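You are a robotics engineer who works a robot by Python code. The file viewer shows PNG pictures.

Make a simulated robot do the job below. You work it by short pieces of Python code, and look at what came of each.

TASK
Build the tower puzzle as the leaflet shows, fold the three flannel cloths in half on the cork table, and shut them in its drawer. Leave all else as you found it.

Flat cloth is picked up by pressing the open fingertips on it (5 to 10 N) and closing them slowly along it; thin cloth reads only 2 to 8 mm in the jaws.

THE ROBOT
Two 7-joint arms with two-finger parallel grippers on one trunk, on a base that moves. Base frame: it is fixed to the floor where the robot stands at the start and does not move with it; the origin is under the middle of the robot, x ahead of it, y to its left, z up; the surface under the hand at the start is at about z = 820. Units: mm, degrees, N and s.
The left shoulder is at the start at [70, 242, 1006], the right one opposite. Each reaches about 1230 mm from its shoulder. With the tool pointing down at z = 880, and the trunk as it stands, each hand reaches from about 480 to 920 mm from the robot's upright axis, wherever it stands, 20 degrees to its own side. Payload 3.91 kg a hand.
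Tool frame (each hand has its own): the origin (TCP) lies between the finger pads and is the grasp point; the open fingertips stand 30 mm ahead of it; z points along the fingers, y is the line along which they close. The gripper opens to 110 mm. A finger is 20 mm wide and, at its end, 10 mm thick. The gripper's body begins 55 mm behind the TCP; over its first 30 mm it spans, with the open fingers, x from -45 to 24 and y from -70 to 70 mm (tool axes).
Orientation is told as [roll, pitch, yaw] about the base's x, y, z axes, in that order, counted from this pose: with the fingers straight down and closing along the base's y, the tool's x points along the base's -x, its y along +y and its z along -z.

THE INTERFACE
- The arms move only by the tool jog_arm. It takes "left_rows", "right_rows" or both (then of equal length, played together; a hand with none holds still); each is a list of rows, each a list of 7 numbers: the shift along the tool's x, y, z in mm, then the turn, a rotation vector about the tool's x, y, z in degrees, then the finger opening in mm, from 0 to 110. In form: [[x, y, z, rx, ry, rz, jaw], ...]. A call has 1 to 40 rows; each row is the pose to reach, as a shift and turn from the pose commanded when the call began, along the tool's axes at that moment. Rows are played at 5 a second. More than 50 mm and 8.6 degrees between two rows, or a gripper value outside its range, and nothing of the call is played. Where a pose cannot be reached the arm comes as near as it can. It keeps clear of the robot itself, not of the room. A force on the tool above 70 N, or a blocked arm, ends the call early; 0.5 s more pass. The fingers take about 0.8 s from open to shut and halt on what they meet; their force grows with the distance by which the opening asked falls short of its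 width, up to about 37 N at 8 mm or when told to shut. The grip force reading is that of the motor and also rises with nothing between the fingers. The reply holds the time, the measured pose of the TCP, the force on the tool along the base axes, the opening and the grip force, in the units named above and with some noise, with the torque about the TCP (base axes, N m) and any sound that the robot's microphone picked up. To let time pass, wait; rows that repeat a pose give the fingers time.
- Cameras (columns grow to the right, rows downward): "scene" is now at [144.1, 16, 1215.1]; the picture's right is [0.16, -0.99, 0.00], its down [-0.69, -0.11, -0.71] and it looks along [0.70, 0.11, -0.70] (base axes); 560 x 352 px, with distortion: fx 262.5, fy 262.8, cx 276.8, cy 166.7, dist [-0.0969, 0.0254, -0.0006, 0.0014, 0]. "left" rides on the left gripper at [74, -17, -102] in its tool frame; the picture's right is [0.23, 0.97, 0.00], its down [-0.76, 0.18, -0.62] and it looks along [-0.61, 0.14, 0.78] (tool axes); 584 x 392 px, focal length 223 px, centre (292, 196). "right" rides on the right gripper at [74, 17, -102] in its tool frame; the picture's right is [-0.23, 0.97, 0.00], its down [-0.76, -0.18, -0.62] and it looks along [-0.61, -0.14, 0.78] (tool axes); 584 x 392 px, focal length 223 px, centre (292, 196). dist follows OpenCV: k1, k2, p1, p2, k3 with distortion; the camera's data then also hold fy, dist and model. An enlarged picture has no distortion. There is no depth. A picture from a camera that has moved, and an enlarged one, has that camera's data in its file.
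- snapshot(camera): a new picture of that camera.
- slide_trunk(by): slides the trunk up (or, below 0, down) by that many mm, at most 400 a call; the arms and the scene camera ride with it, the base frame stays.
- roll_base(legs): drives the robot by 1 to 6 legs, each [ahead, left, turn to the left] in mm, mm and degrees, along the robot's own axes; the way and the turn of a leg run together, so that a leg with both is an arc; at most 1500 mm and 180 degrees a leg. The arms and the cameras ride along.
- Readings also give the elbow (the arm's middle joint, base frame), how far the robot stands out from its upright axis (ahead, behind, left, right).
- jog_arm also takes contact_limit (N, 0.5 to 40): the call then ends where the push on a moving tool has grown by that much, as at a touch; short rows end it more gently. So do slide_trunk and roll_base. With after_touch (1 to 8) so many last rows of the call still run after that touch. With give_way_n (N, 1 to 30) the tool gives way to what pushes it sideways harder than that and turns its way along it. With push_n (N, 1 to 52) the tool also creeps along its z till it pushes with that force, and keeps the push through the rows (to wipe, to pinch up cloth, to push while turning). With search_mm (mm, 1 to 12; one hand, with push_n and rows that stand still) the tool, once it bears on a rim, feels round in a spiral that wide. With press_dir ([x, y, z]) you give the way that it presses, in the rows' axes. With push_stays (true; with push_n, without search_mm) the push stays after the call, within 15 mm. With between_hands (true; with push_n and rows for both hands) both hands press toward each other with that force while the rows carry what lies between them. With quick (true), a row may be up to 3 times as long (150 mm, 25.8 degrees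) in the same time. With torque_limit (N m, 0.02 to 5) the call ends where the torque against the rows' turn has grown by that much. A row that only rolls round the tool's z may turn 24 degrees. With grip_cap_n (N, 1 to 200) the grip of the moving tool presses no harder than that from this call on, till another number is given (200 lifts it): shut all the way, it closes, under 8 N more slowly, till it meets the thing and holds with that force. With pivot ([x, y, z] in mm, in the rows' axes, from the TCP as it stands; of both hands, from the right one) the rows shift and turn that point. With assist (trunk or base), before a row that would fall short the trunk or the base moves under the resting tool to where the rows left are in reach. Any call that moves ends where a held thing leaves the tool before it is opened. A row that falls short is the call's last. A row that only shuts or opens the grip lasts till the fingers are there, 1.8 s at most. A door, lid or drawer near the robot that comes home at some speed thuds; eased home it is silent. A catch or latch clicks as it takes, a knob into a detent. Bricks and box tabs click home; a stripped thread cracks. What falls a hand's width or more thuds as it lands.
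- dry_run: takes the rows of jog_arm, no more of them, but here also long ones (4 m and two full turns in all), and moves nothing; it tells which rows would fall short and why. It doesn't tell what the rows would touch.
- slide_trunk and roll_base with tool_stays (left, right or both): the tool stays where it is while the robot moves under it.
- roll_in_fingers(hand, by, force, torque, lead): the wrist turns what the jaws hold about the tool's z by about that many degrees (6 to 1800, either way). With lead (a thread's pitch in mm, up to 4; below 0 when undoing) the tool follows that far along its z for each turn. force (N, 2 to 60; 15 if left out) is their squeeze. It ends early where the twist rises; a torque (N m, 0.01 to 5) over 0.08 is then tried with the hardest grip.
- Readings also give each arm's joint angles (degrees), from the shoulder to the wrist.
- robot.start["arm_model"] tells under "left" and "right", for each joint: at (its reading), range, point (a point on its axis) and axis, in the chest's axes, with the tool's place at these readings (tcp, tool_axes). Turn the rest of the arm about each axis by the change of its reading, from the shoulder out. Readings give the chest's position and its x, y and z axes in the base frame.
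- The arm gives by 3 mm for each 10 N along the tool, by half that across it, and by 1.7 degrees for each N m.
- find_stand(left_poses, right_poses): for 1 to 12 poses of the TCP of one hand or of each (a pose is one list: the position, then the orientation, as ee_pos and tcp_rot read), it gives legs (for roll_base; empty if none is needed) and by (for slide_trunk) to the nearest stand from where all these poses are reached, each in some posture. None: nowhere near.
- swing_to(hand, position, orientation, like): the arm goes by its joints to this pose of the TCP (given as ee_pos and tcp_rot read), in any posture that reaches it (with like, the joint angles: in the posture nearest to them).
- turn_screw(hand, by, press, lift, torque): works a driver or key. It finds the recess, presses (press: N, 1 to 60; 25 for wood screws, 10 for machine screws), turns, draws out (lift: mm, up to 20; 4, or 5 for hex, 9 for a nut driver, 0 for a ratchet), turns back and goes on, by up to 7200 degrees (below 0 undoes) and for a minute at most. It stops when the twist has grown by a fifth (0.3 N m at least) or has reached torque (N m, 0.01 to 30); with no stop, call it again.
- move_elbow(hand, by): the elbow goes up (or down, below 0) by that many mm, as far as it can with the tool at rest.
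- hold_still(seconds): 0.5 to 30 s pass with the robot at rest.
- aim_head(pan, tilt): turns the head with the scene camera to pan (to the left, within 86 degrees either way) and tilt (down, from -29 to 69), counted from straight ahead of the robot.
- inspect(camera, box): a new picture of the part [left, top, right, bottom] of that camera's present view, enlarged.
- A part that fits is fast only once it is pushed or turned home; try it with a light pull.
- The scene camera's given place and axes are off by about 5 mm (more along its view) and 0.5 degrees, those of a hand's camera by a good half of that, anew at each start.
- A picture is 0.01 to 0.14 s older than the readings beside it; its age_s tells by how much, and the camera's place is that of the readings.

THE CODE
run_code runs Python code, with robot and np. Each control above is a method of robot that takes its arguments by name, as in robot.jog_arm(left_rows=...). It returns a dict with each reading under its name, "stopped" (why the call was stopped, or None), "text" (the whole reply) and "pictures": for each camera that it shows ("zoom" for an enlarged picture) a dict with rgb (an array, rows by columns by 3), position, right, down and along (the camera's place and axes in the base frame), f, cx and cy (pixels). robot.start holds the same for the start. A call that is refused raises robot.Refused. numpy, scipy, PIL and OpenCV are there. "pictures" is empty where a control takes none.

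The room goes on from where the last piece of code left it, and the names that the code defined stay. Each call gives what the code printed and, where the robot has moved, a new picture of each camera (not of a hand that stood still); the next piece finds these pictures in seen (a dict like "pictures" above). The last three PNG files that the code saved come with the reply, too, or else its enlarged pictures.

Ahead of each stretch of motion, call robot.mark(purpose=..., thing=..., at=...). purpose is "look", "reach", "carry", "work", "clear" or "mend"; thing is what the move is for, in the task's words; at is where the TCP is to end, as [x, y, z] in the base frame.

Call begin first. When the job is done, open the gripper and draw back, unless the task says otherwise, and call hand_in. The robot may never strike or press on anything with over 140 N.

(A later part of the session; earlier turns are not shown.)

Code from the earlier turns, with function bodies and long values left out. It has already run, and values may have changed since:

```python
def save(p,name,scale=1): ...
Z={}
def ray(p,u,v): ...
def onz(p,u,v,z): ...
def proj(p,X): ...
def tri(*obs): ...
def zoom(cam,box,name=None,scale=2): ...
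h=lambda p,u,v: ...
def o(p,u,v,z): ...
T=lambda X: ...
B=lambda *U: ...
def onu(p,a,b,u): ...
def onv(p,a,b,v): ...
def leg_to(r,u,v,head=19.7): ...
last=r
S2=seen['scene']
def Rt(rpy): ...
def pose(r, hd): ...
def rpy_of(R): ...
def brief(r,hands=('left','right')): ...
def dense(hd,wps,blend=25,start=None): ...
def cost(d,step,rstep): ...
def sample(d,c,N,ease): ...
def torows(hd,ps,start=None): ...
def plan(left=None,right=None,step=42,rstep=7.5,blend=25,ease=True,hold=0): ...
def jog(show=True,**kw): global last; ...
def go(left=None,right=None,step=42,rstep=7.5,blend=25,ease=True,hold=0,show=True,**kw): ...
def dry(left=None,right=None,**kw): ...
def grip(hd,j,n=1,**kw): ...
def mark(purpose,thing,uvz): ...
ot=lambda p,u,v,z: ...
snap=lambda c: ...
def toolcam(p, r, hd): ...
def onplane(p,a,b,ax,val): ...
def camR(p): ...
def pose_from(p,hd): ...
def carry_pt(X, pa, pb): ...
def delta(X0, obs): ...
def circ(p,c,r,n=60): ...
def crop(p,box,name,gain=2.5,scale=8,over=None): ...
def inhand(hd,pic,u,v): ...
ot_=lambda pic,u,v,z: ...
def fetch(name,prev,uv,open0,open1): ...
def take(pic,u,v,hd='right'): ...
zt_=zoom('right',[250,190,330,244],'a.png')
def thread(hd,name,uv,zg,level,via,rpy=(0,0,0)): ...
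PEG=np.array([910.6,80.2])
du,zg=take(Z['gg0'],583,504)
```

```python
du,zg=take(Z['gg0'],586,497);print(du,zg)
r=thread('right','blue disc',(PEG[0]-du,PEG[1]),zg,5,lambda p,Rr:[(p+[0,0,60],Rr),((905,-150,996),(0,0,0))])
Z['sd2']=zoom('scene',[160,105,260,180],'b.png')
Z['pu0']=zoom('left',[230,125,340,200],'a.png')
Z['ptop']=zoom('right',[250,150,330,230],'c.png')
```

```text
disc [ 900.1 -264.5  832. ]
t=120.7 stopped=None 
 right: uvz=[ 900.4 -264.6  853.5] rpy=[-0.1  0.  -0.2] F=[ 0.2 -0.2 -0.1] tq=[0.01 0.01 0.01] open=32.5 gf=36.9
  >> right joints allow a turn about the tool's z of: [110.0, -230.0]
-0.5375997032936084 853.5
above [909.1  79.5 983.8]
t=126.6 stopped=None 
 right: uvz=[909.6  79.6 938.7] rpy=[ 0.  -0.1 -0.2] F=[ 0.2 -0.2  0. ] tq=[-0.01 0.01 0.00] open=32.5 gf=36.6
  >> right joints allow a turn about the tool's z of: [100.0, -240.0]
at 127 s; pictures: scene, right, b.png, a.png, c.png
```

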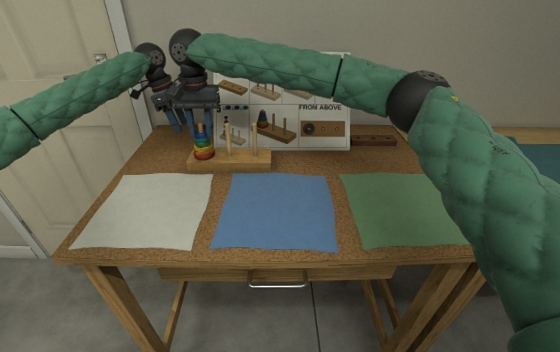

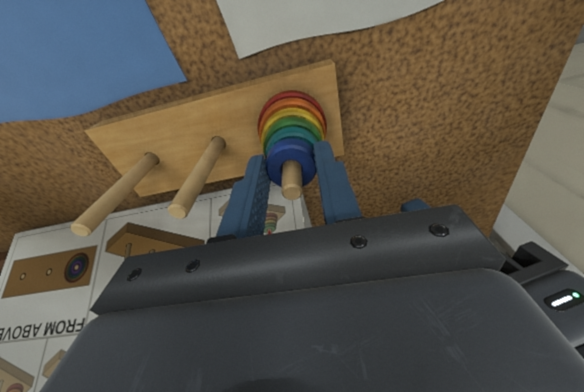

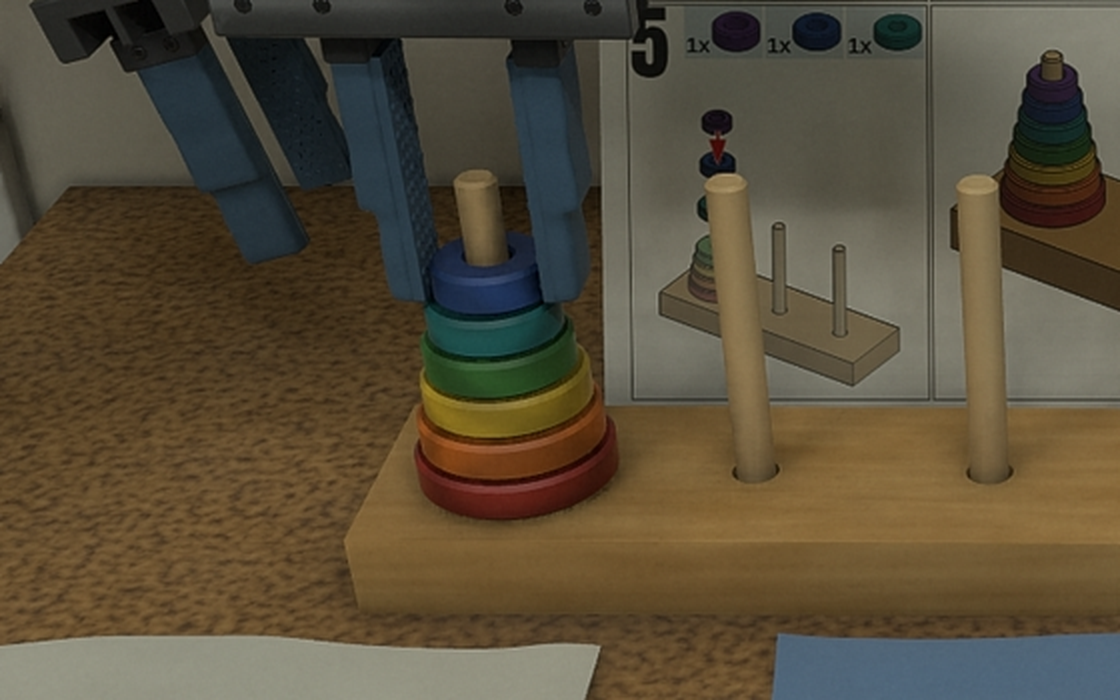

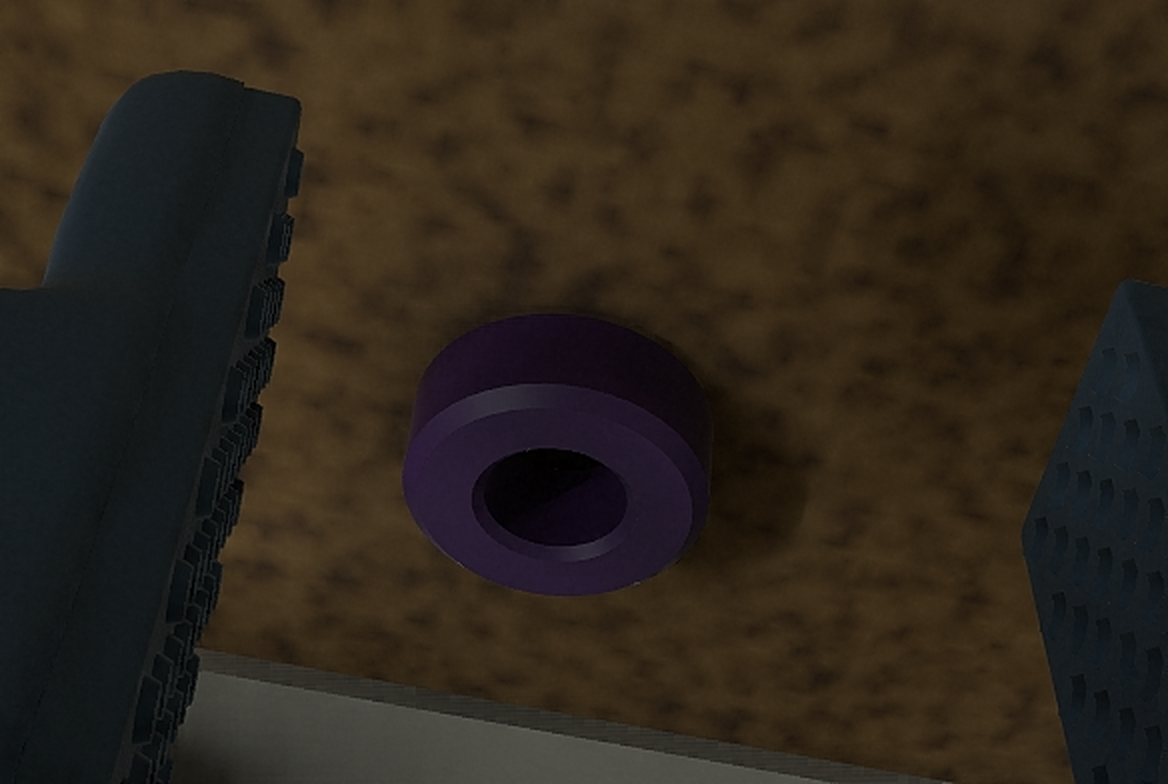

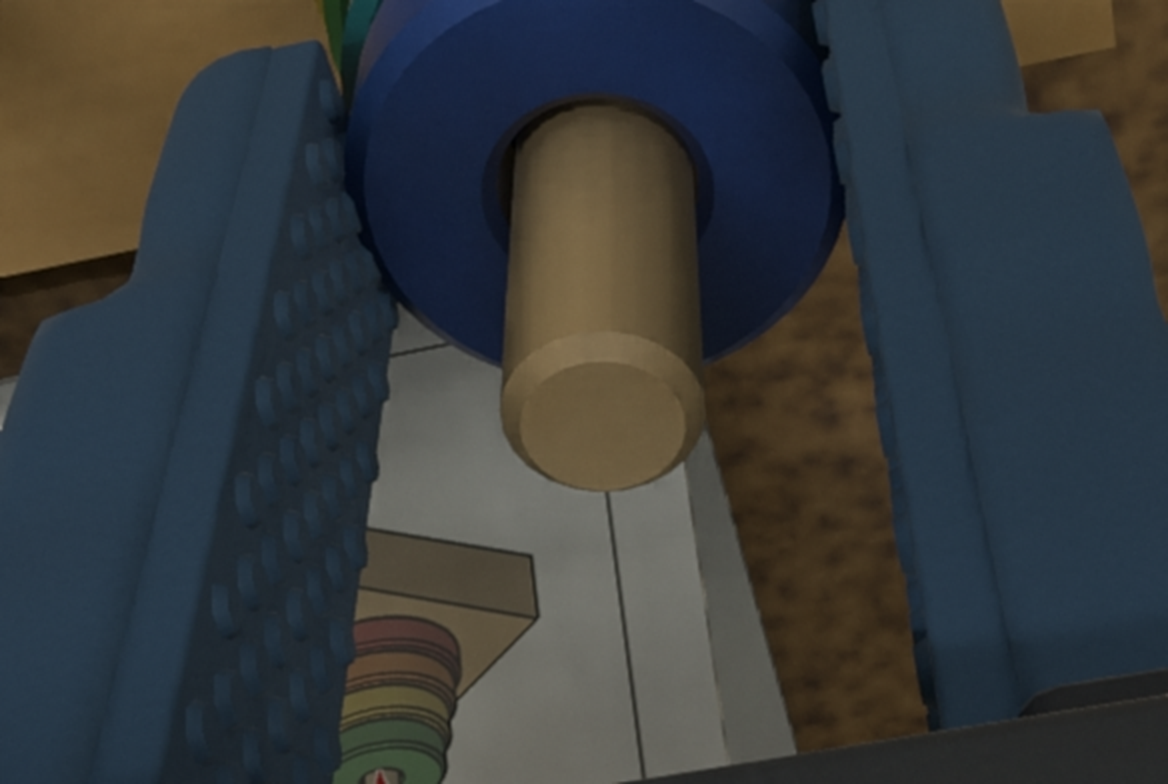

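```python
print('purple',ot('pu0',556,504,832),'leaflet edge',ot('pu0',200,650,820),ot('pu0',950,783,820),'pegtop',ot('ptop',602,426,942))
Z['cw']=zoom('scene',[55,160,225,266],'a.png')
Z['cb']=zoom('scene',[195,160,365,266],'b.png')
save(Z['cl'],'c.png',1)
for n,(a,b) in dict(gBL=(339,174),gBR=(436,175),gFR=(475,244),gFL=(345,246)).items(): print(n,T(onz(S2,a,b,821)))
```

```text
purple [1035.1  122.6  832. ] leaflet edge [1002.8   74.7  820. ] [1089.4   75.8  820. ] pegtop [911.7  79.8 942. ]
gBL [ 862.1 -291.3  821. ]
gBR [ 856.  -566.5  821. ]
gFR [ 611.2 -525.8  821. ]
gFL [ 614.8 -255.1  821. ]
at 127 s; pictures: a.png, b.png, c.png
```

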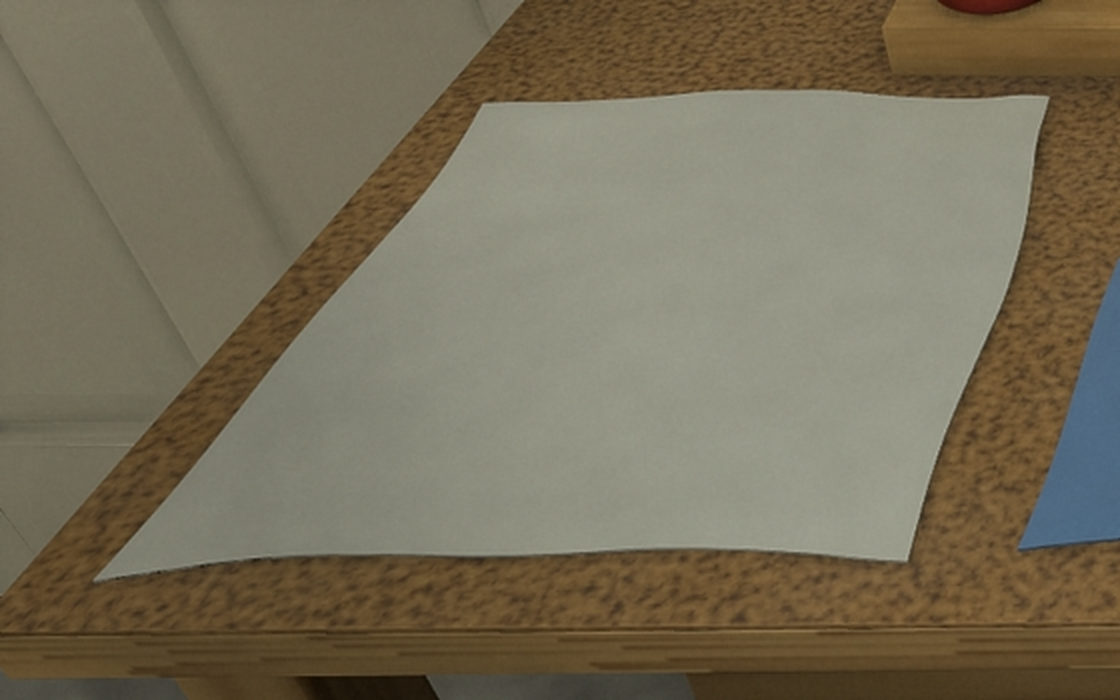

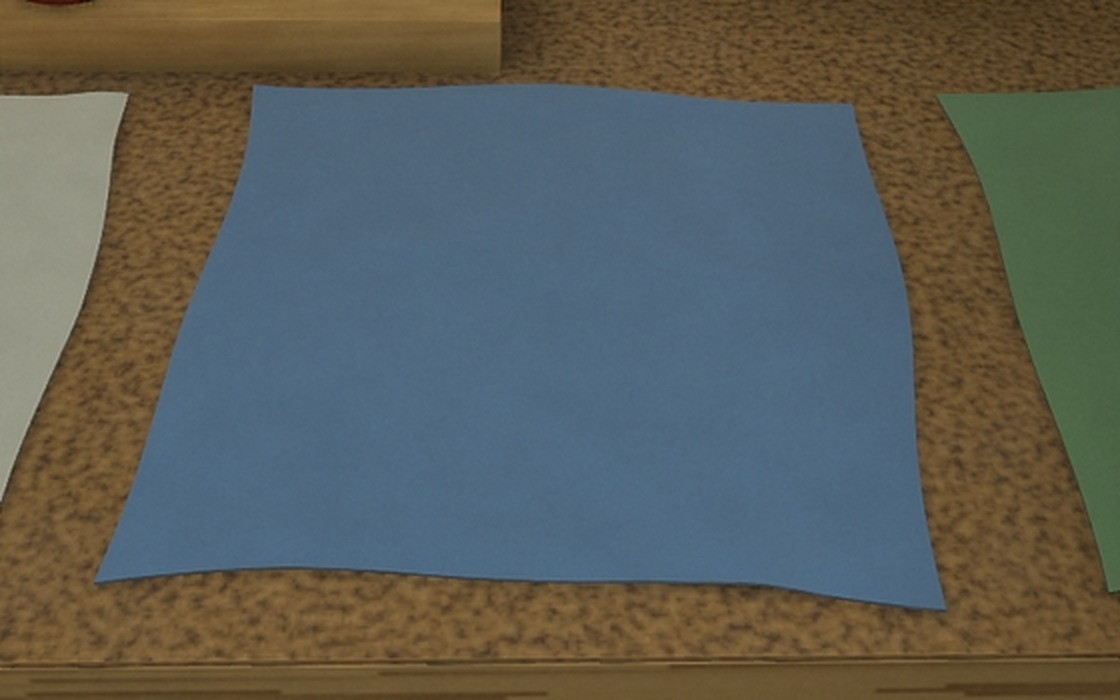

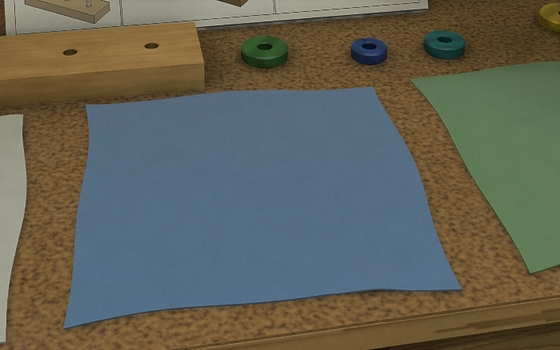

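```python
SB=np.array([-1.5,-5.7,0])   # scene-camera bias, table coords
sc=lambda p,u,v,z=821: ot(p,u,v,z)+SB
print('white',[sc('cw',*q) for q in ((483,103),(1049,97),(908,562),(94,581))])
print(' L edge',[sc('cw',*q) for q in ((420,195),(330,300),(220,435))],' R edge',[sc('cw',*q) for q in ((1030,200),(1003,300),(945,440))])
print(' far',[sc('cw',*q) for q in ((620,99),(770,90),(940,97))],'near',[sc('cw',*q) for q in ((300,555),(500,556),(700,547))])
print('blue',[sc('cb',*q) for q in ((254,86),(853,104),(946,610),(95,583))])
print(' L edge',[sc('cb',*q) for q in ((238,180),(190,305),(146,440))],' R edge',[sc('cb',*q) for q in ((878,200),(909,310),(917,450))])
print(' far',[sc('cb',*q) for q in ((380,88),(540,84),(730,100))],'near',[sc('cb',*q) for q in ((300,568),(520,580),(760,585))])
print('table edge',sc('cb',100,661,820),sc('cb',1000,656,820),sc('cw',100,630,820))
for u in (590,600,610):
    print(u,[onu(Z['drawer'],a/2,b/2,u)+SB for a,b in ((68,360),(88,449),(1027,300),(1042,218))],onu(Z['handle'],262/2,352/2,u)+SB)
```

```text
white [array([846.5, 298.7, 821. ]), array([852.2,  47.4, 821. ]), array([599.3,  40.7, 821. ]), array([591.5, 291.2, 821. ])]
 L edge [array([781.5, 292. , 821. ]), array([718.6, 292.2, 821. ]), array([651.3, 290.5, 821. ])]  R edge [array([779.2,  40.5, 821. ]), array([719.4,  38. , 821. ]), array([649.7,  42.1, 821. ])]
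 far [array([849.8, 239.1, 821. ]), array([857.1, 174.5, 821. ]), array([852. ,  96.4, 821. ])] near [array([601.5, 233.3, 821. ]), array([601.3, 170.1, 821. ]), array([604.9, 108.4, 821. ])]
blue [array([858.3,  -4.2, 821. ]), array([ 846.5, -253.7,  821. ]), array([ 595.1, -241.7,  821. ]), array([604.1,   6.9, 821. ])]
 L edge [array([794.9,  -6.9, 821. ]), array([723.8,  -0.5, 821. ]), array([660.2,   2.8, 821. ])]  R edge [array([ 783.5, -253.5,  821. ]), array([ 722.1, -254.2,  821. ]), array([ 656.6, -244.8,  821. ])]
 far [array([857.1, -57.2, 821. ]), array([ 860.3, -124.2,  821. ]), array([ 849.1, -203. ,  821. ])] near [array([609.7, -52.7, 821. ]), array([ 605.5, -118. ,  821. ]), array([ 603.8, -188.7,  821. ])]
table edge [578.1  -0.  820. ] [ 580.3 -254.1  820. ] [574.7 277.9 820. ]
590 [array([588.5, 129.1, 783.8]), array([588.5, 129.3, 724.5]), array([ 588.5, -363. ,  732.6]), array([ 588.5, -362.5,  790.7])] [588.5 -64.2 761.6]
600 [array([598.5, 133. , 773.1]), array([598.5, 133.1, 712.5]), array([ 598.5, -370.4,  720.8]), array([ 598.5, -369.9,  780.2])] [598.5 -64.7 750.4]
610 [array([608.5, 136.8, 762.5]), array([608.5, 137. , 700.4]), array([ 608.5, -377.8,  708.9]), array([ 608.5, -377.3,  769.7])] [608.5 -65.3 739.2]
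at 127 s; pictures: none, as the robot has not moved
```

```python
mark('clear','blue disc',(723,-231,900))
r=grip('right',48,show=False)
p,Rr=pose(last,'right')
Rw=[((p[0],p[1],992),Rr,48),((830,-20,990),(0,0,25),48),((723,-231,900),(0,0,88),48)]
dry(right=Rw)
r=go(right=Rw,blend=25)
mark('reach','purple disc',(1035,124.3,854.5))
r=go(left=[((1035,134,888),(0,-15,-90),44),((1035,124.3,854.5),)],step=20)
Z['pu1']=zoom('left',[220,110,370,210],'a.png')
Z['cg']=zoom('scene',[325,160,495,266],'b.png')
```

```text
every row is in reach
t=131.5 stopped=None 
 right: uvz=[ 723.9 -230.5  898.2] rpy=[ 0.  -0.2 88.2] F=[ 0.2 -0.1 -0.1] tq=[-0.00 0.02 0.00] open=47.6 gf=0.0
  >> right joints allow a turn about the tool's z of: [180.0, -160.0]
t=133.1 stopped=None 
 left: uvz=[1034.6  123.8  854.4] rpy=[  0.3 -15.  -90.1] F=[ 0.2 -0.1 -0.3] tq=[-0.00 0.02 0.00] open=46.1 gf=0.1
  >> left joints allow a turn about the tool's z of: [120.0, -220.0]
at 133 s; pictures: scene, right, left, a.png, b.png
```

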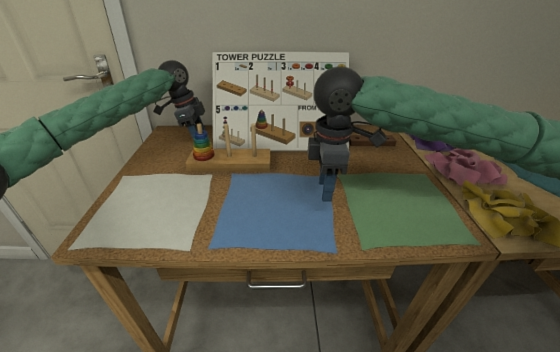

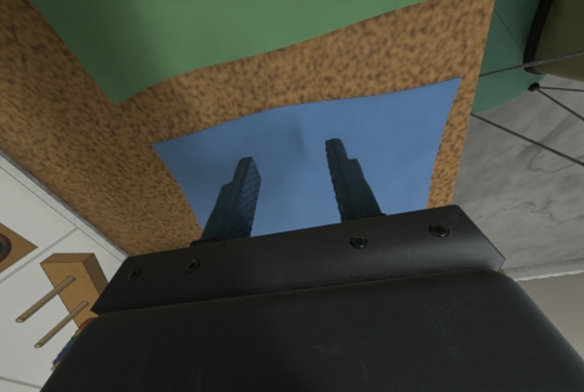

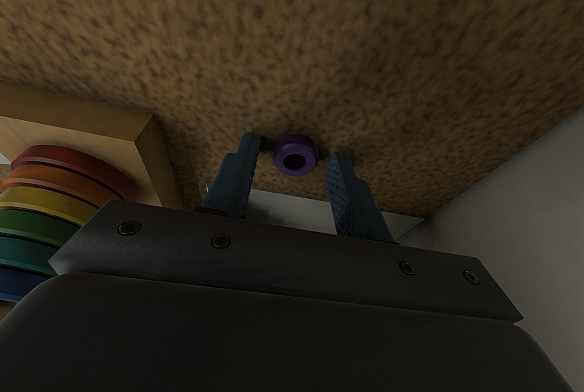

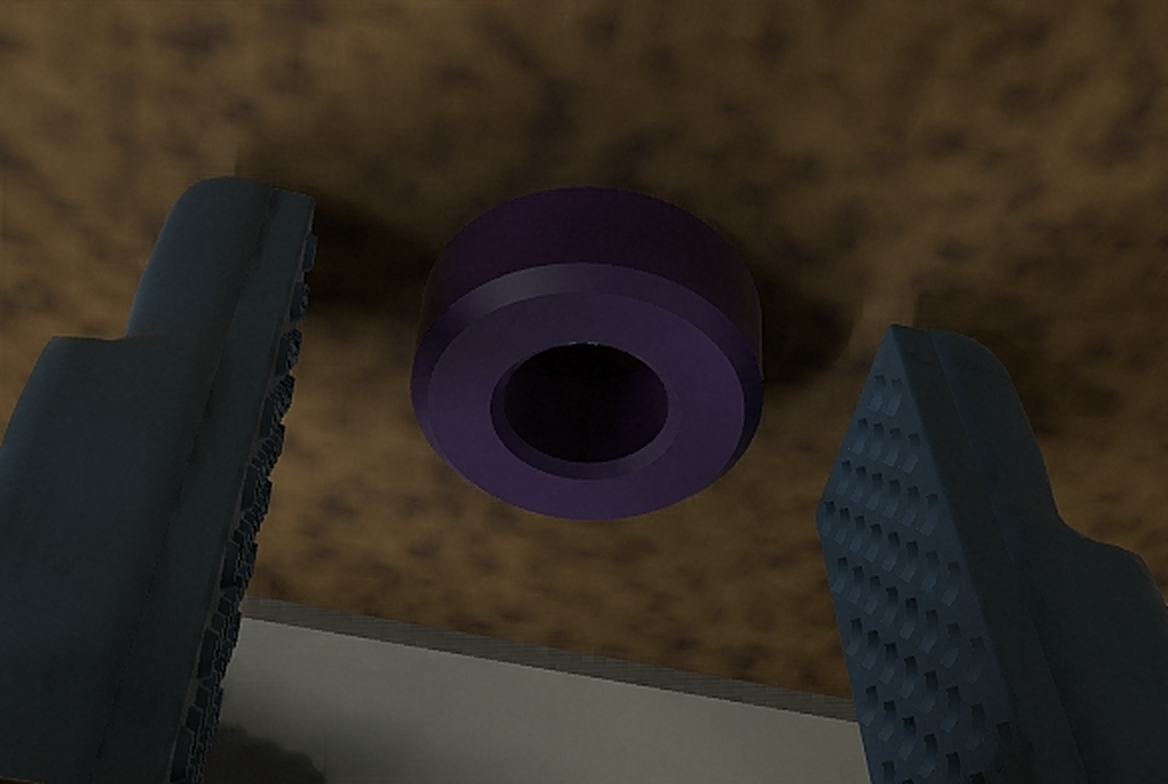

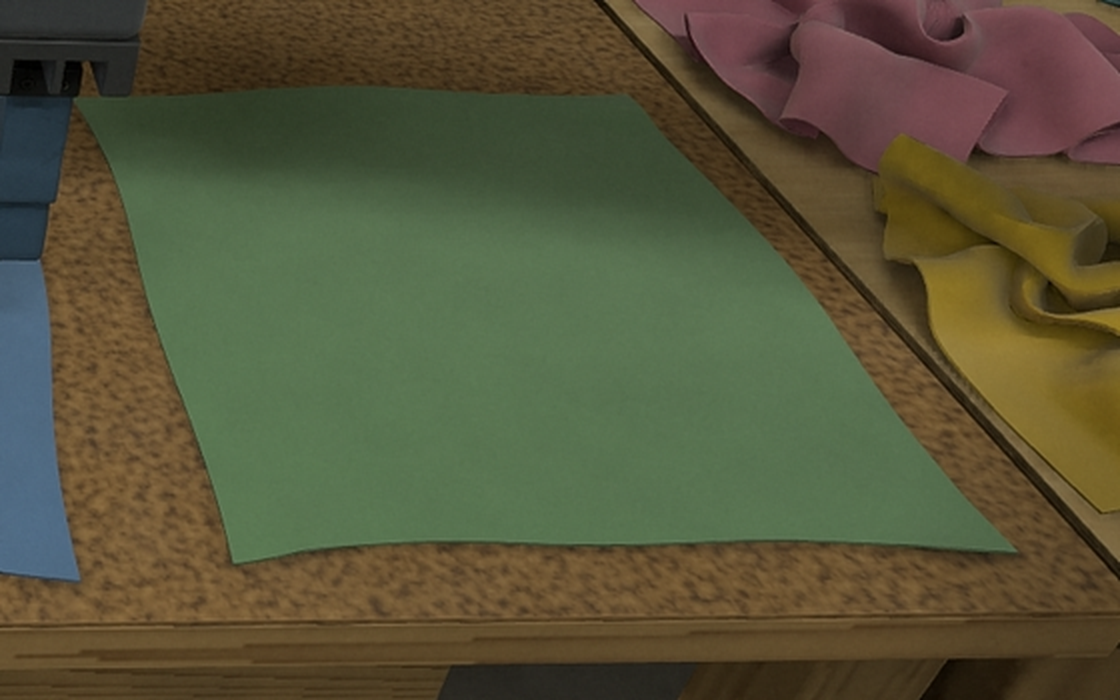

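```python
a=inhand('left',Z['pu1'],586,410);print(a,ot('pu1',586,410,832))
r=grip('left',0)
Z['pug']=zoom('left',[220,110,370,210],'c.png')
p,Rr=pose(last,'left'); c=ot('pu1',586,410,832)
dv=c[1]-6.6-p[1]; print('disc rel. TCP in v',dv); zg=p[2]
uv=np.array([910.2,80.0-dv])
mark('carry','purple disc',(*uv,951.5))
r=go(left=[(p+[0,8,60],Rr),((1000,125,996),(0,-15,-90)),((*uv,996),),((*uv,983),)],blend=25)
Z['d1']=zoom('left',[220,90,370,210],'a.png')
Z['sd1']=zoom('scene',[170,103,232,150],'b.png')
```

```text
[ 4.8  1.  22. ] [1035.5  122.5  832. ]
t=134.8 stopped=None 
 left: uvz=[1034.7  123.6  855.1] rpy=[  0.1 -15.  -90.1] F=[ 0.2  0.2 -0.5] tq=[-0.04 0.03 0.00] open=27.3 gf=37.3
  >> left joints allow a turn about the tool's z of: [120.0, -220.0]
disc rel. TCP in v -7.74512622886931
t=136.8 stopped=None 
 left: uvz=[910.1  87.5 981.9] rpy=[  0.1 -15.  -90.1] F=[ 0.3  0.3 -0.2] tq=[-0.05 0.04 0.00] open=27.3 gf=36.9
  >> left joints allow a turn about the tool's z of: [130.0, -210.0]
at 137 s; pictures: scene, left, c.png, a.png, b.png
```

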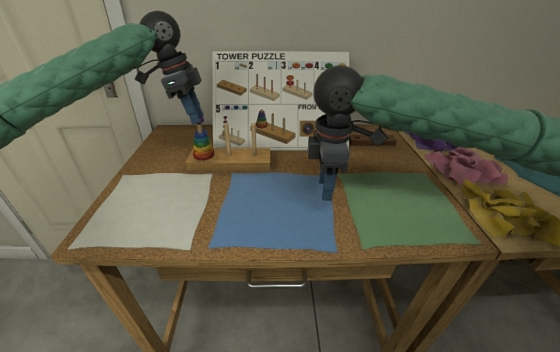

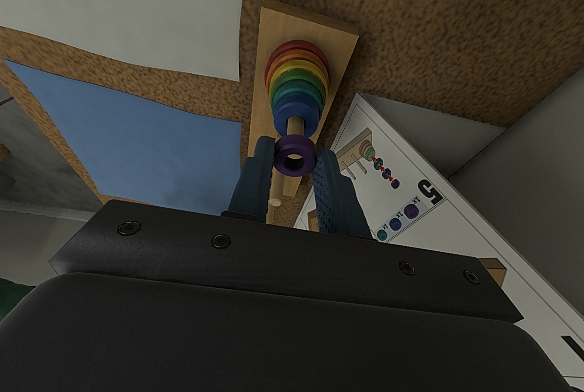

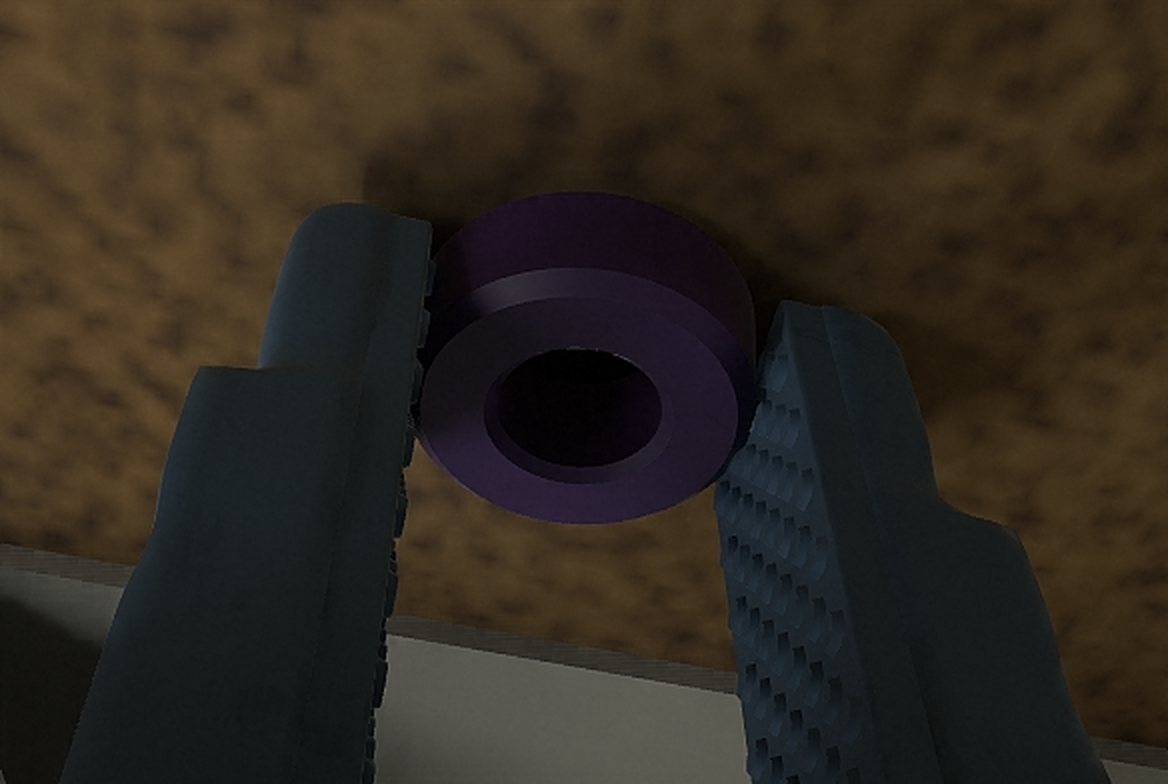

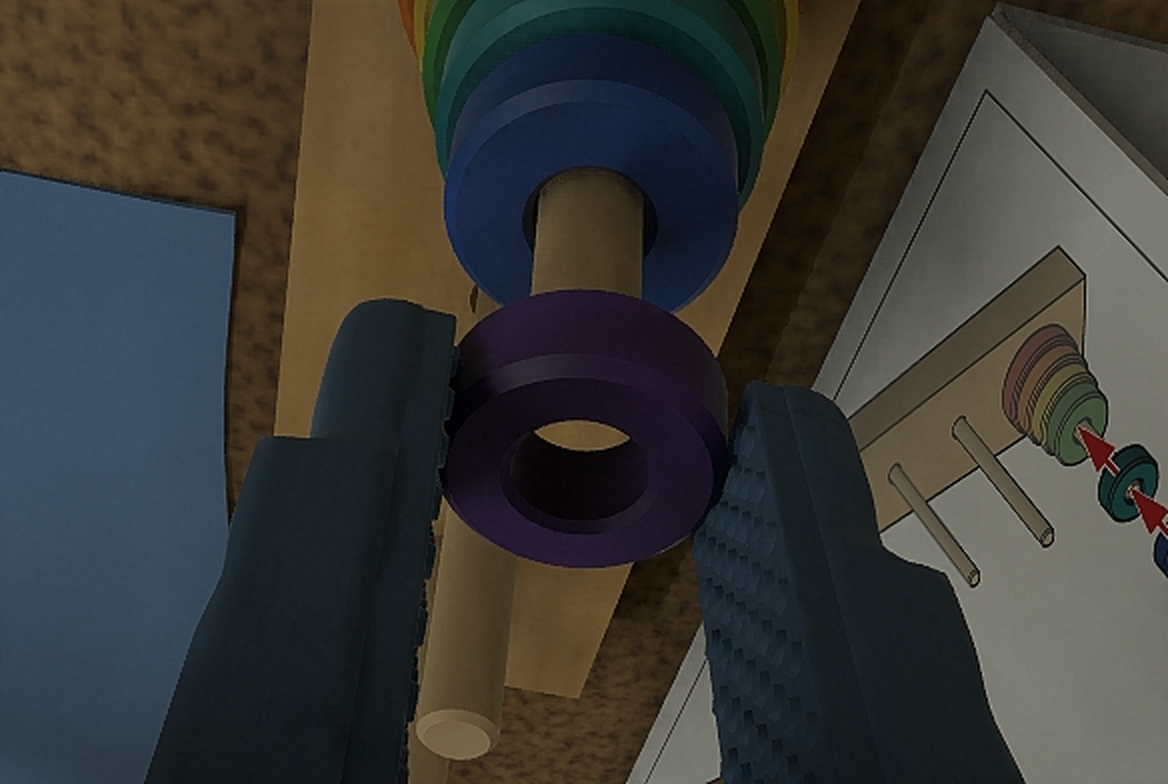

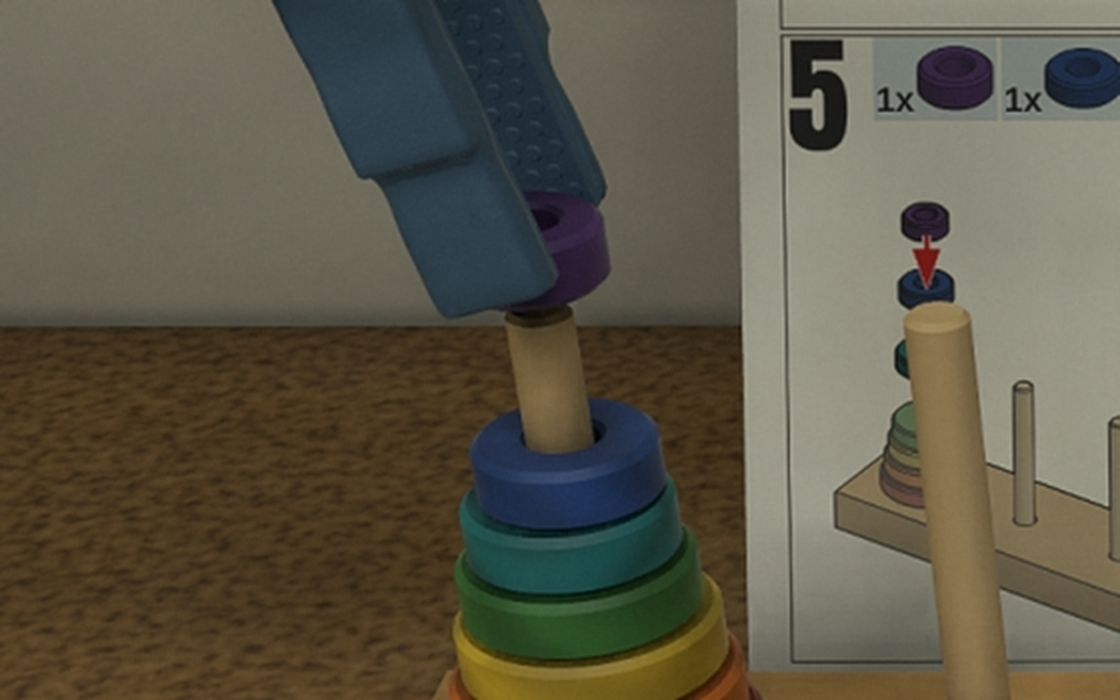

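```python
a=ot('d1',579,476,958.8);b=ot('d1',589,218,917);print(a,b)
p,Rr=pose(last,'left')
d=np.array([np.clip(b[0]-a[0],-1,1),0.7,0])
r=go(left=[(p+d+[0,0,-2.5],Rr),((p[0]+d[0],p[1]+d[1],917+zg-820),Rr)],step=5,blend=1,ease=False,contact_limit=6)
Z['sd1']=zoom('scene',[170,103,232,150],'b.png')
GC=[sc('cg',*q) for q in ((76,100),(632,97),(1018,553),(233,563))];print('green',GC)
print(' L',[sc('cg',*q) for q in ((122,195),(153,320),(200,450))],' R',[sc('cg',*q) for q in ((712,190),(812,300),(900,425))])
print(' far',[sc('cg',*q) for q in ((200,95),(360,87),(520,95))],' near',[sc('cg',*q) for q in ((350,546),(600,545),(850,541))])
Rp=snap('right');print('blue by right cam',T(onz(Rp,152.5,144.5,821)),T(onz(Rp,462,77,821)),T(onz(Rp,300,104,821)),'green BL',T(onz(Rp,114,105,821)))
Lp=snap('left');print('blue by left cam',T(onz(Lp,241,122,821)),T(onz(Lp,4,60,821)),'white BR',T(onz(Lp,240,81.5,821)))
```

```text
[910.6  84.8 958.8] [909.5  84.6 917. ]
t=138.6 stopped=None 
 left: uvz=[908.5  88.1 952.3] rpy=[  0.1 -15.  -90.1] F=[ 0.2  0.2 -0.4] tq=[-0.06 0.02 0.01] open=27.3 gf=37.0
  >> left joints allow a turn about the tool's z of: [130.0, -210.0]
green [array([ 851.5, -290. ,  821. ]), array([ 853.8, -538.3,  821. ]), array([ 605.5, -539.3,  821. ]), array([ 601.7, -290.8,  821. ])]
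 L [array([ 784.5, -295.9,  821. ]), array([ 711.1, -291.3,  821. ]), array([ 648. , -292.4,  821. ])]  R [array([ 787.8, -539.1,  821. ]), array([ 721.8, -541.9,  821. ]), array([ 659.2, -535.8,  821. ])]
 far [array([ 855.3, -346.1,  821. ]), array([ 861.6, -419.7,  821. ]), array([ 855.3, -489. ,  821. ])]  near [array([ 608.3, -329.6,  821. ]), array([ 608.6, -409. ,  821. ]), array([ 610.2, -489.1,  821. ])]
blue by right cam [ 843.8 -250.7  821. ] [ 593.8 -238.7  821. ] [ 711.6 -250.7  821. ] green BL [ 851.6 -287.2  821. ]
blue by left cam [856.3  24.7 821. ] [635.4  35.2 821. ] white BR [853.6  70.1 821. ]
at 139 s; pictures: scene, left, b.png
```

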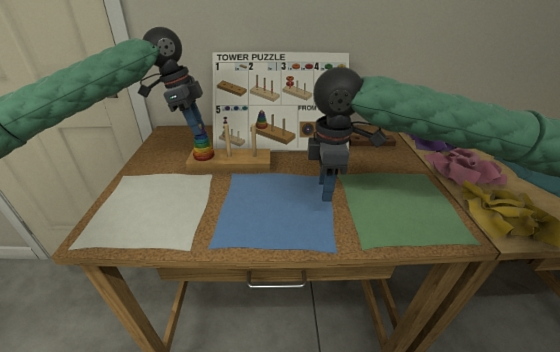

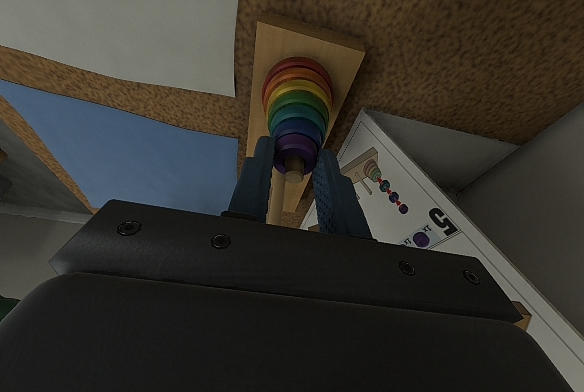

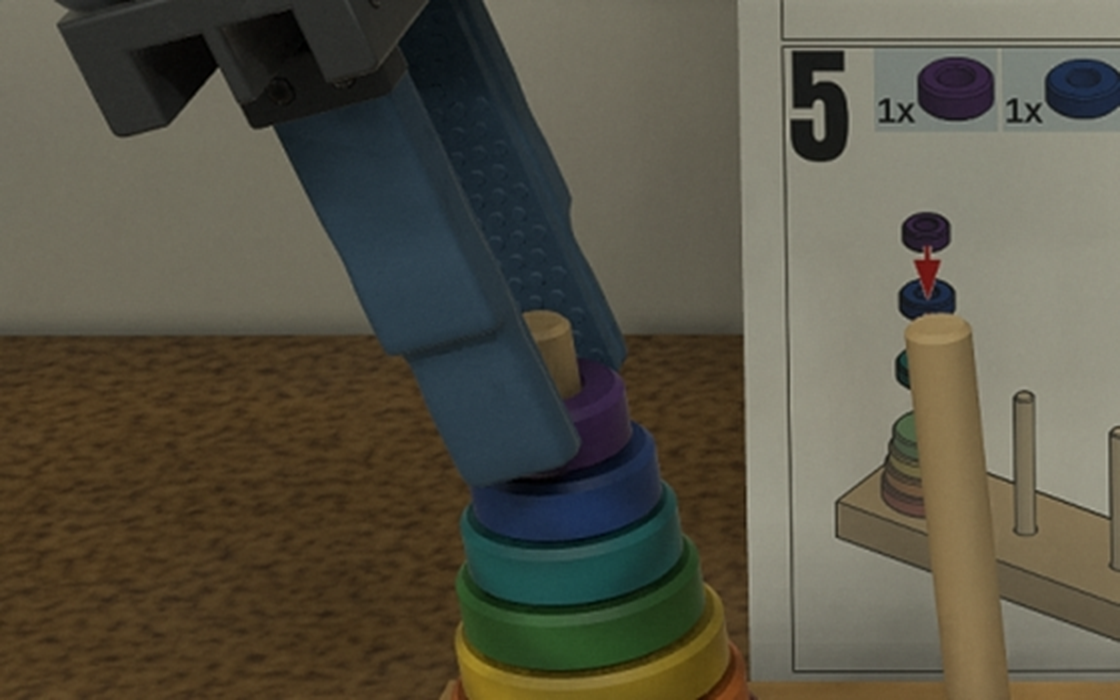

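```python
mark('clear','purple disc',(905,97,995))
r=grip('left',44,show=False)
p,Rr=pose(last,'left')
mark('reach','blue flannel cloth',(730.5,-19,855))
r=go(left=[(p+[0,8,42],Rr,46),((790,30,985),(0,-5,-92),46),((730.5,-19,895),(0,0,-92.4)),((730.5,-19,856),)],right=[((721.5,-231,856),(0,0,87.6),46)],blend=25)
Z['tw']=zoom('scene',[170,105,290,180],'a.png')
Z['cb']=zoom('scene',[195,150,365,266],'b.png')
```

```text
t=141.9 stopped=None 
 left: uvz=[730.7 -20.  855.6] rpy=[  0.1   0.3 -92.4] F=[ 0.3  0.1 -0.3] tq=[-0.02 0.04 0.01] open=44.4 gf=0.1
 right: uvz=[ 721.1 -231.7  856.1] rpy=[ 0.   0.2 87.7] F=[ 0.2 -0.3 -0.1] tq=[0.01 0.03 0.02] open=47.6 gf=0.1
  >> left joints allow a turn about the tool's z of: [160.0, -180.0] | right joints allow a turn about the tool's z of: [180.0, -160.0]
at 142 s; pictures: scene, right, left, a.png, b.png
```

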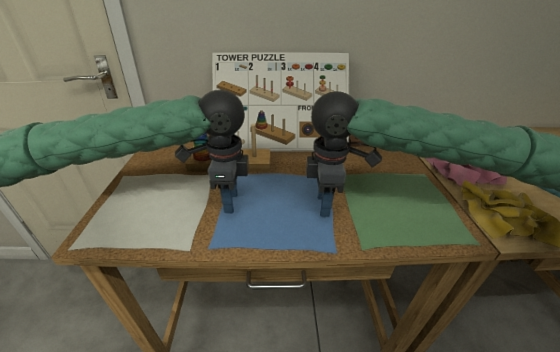

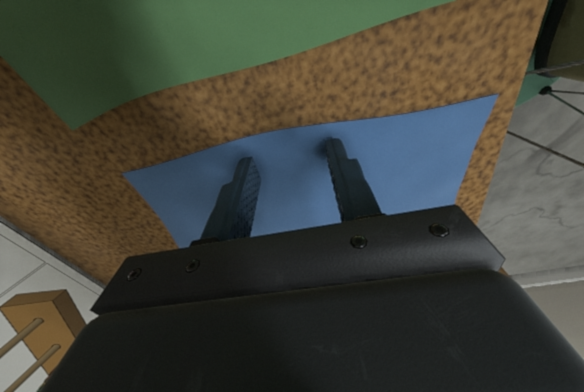

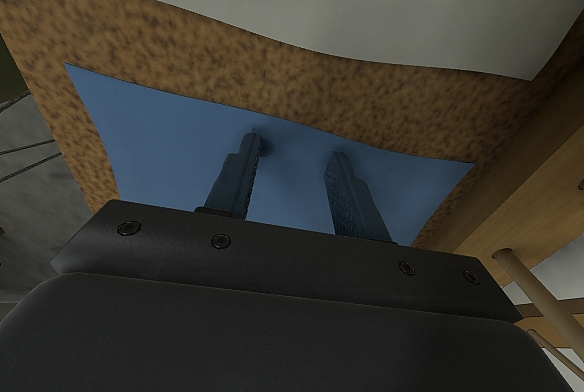

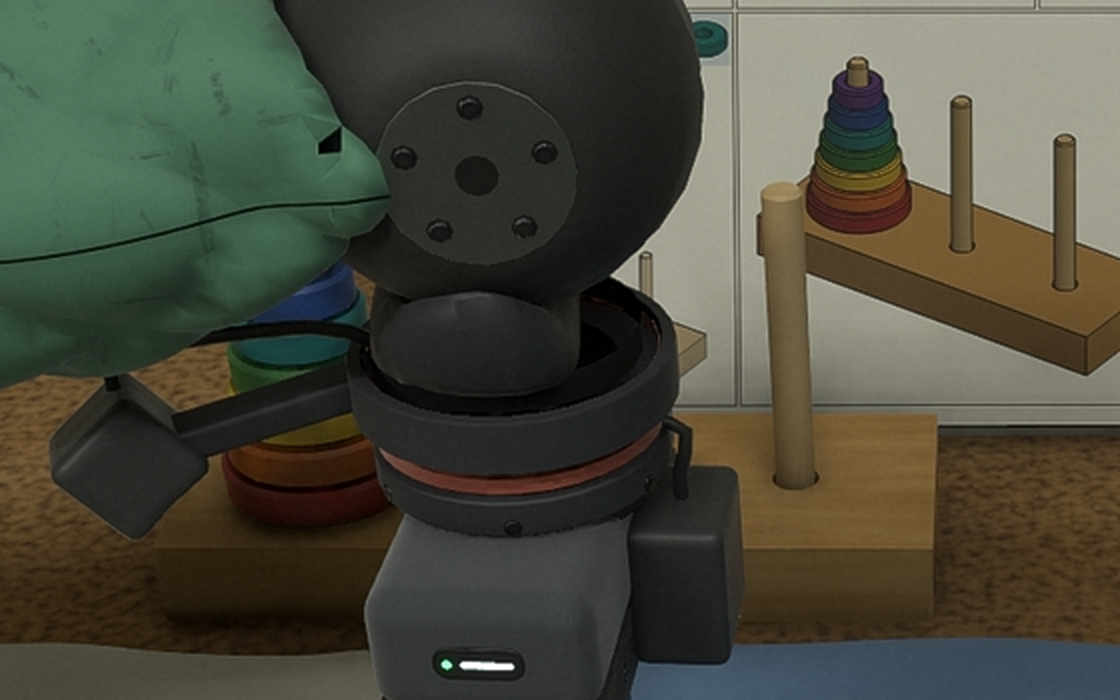

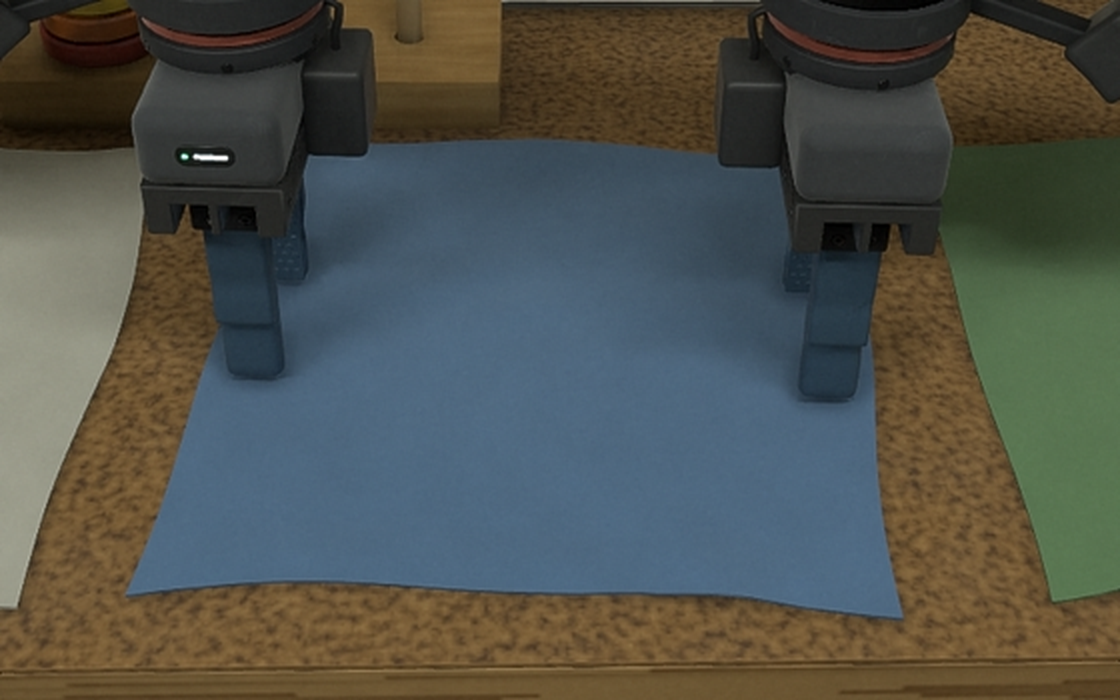

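```python
for hd,pts in (('right',((123,173),(498,94))),('left',((64,62),(474,163)))):
    c=[T(onz(seen[hd],*q,822)) for q in pts];print(hd,c,(c[0]+c[1])/2)
mark('work','blue flannel cloth',(730.5,-19,851))
def pinch(j0,push=7):
    rows=[[0,0,0,0,0,0,j0]]*4+[[0,0,0,0,0,0,j] for j in np.arange(j0-4,11.9,-4)]+[[0,0,0,0,0,0,0]]
    rows=[[float(x) for x in r_] for r_ in rows]
    return jog(left_rows=rows,right_rows=rows,push_n=push)
r=pinch(46)
Z['cb']=zoom('scene',[195,150,365,266],'b.png')
zoom('left',[200,80,400,220],'a.png');zoom('right',[190,80,390,220],'c.png');
```

```text
right [array([ 842.7, -251.7,  822. ]), array([ 595. , -239.1,  822. ])] [ 718.9 -245.4  822. ]
left [array([601.5,  14.4, 822. ]), array([855.8,   0.4, 822. ])] [728.7   7.4 822. ]
t=149.7 stopped=None 
 left: uvz=[730.2 -20.2 851.5] rpy=[  0.    0.3 -92.4] F=[ 0.5 -0.3  8.9] tq=[0.09 0.03 0.02] open=2.3 gf=36.2
 right: uvz=[ 721.6 -231.6  851.9] rpy=[ 0.   0.3 87.7] F=[0.8 0.2 5.7] tq=[-0.01 0.03 0.03] open=4.1 gf=4.5
  >> left joints allow a turn about the tool's z of: [160.0, -180.0] | right joints allow a turn about the tool's z of: [180.0, -160.0]
at 150 s; pictures: scene, right, left, b.png, a.png, c.png
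```

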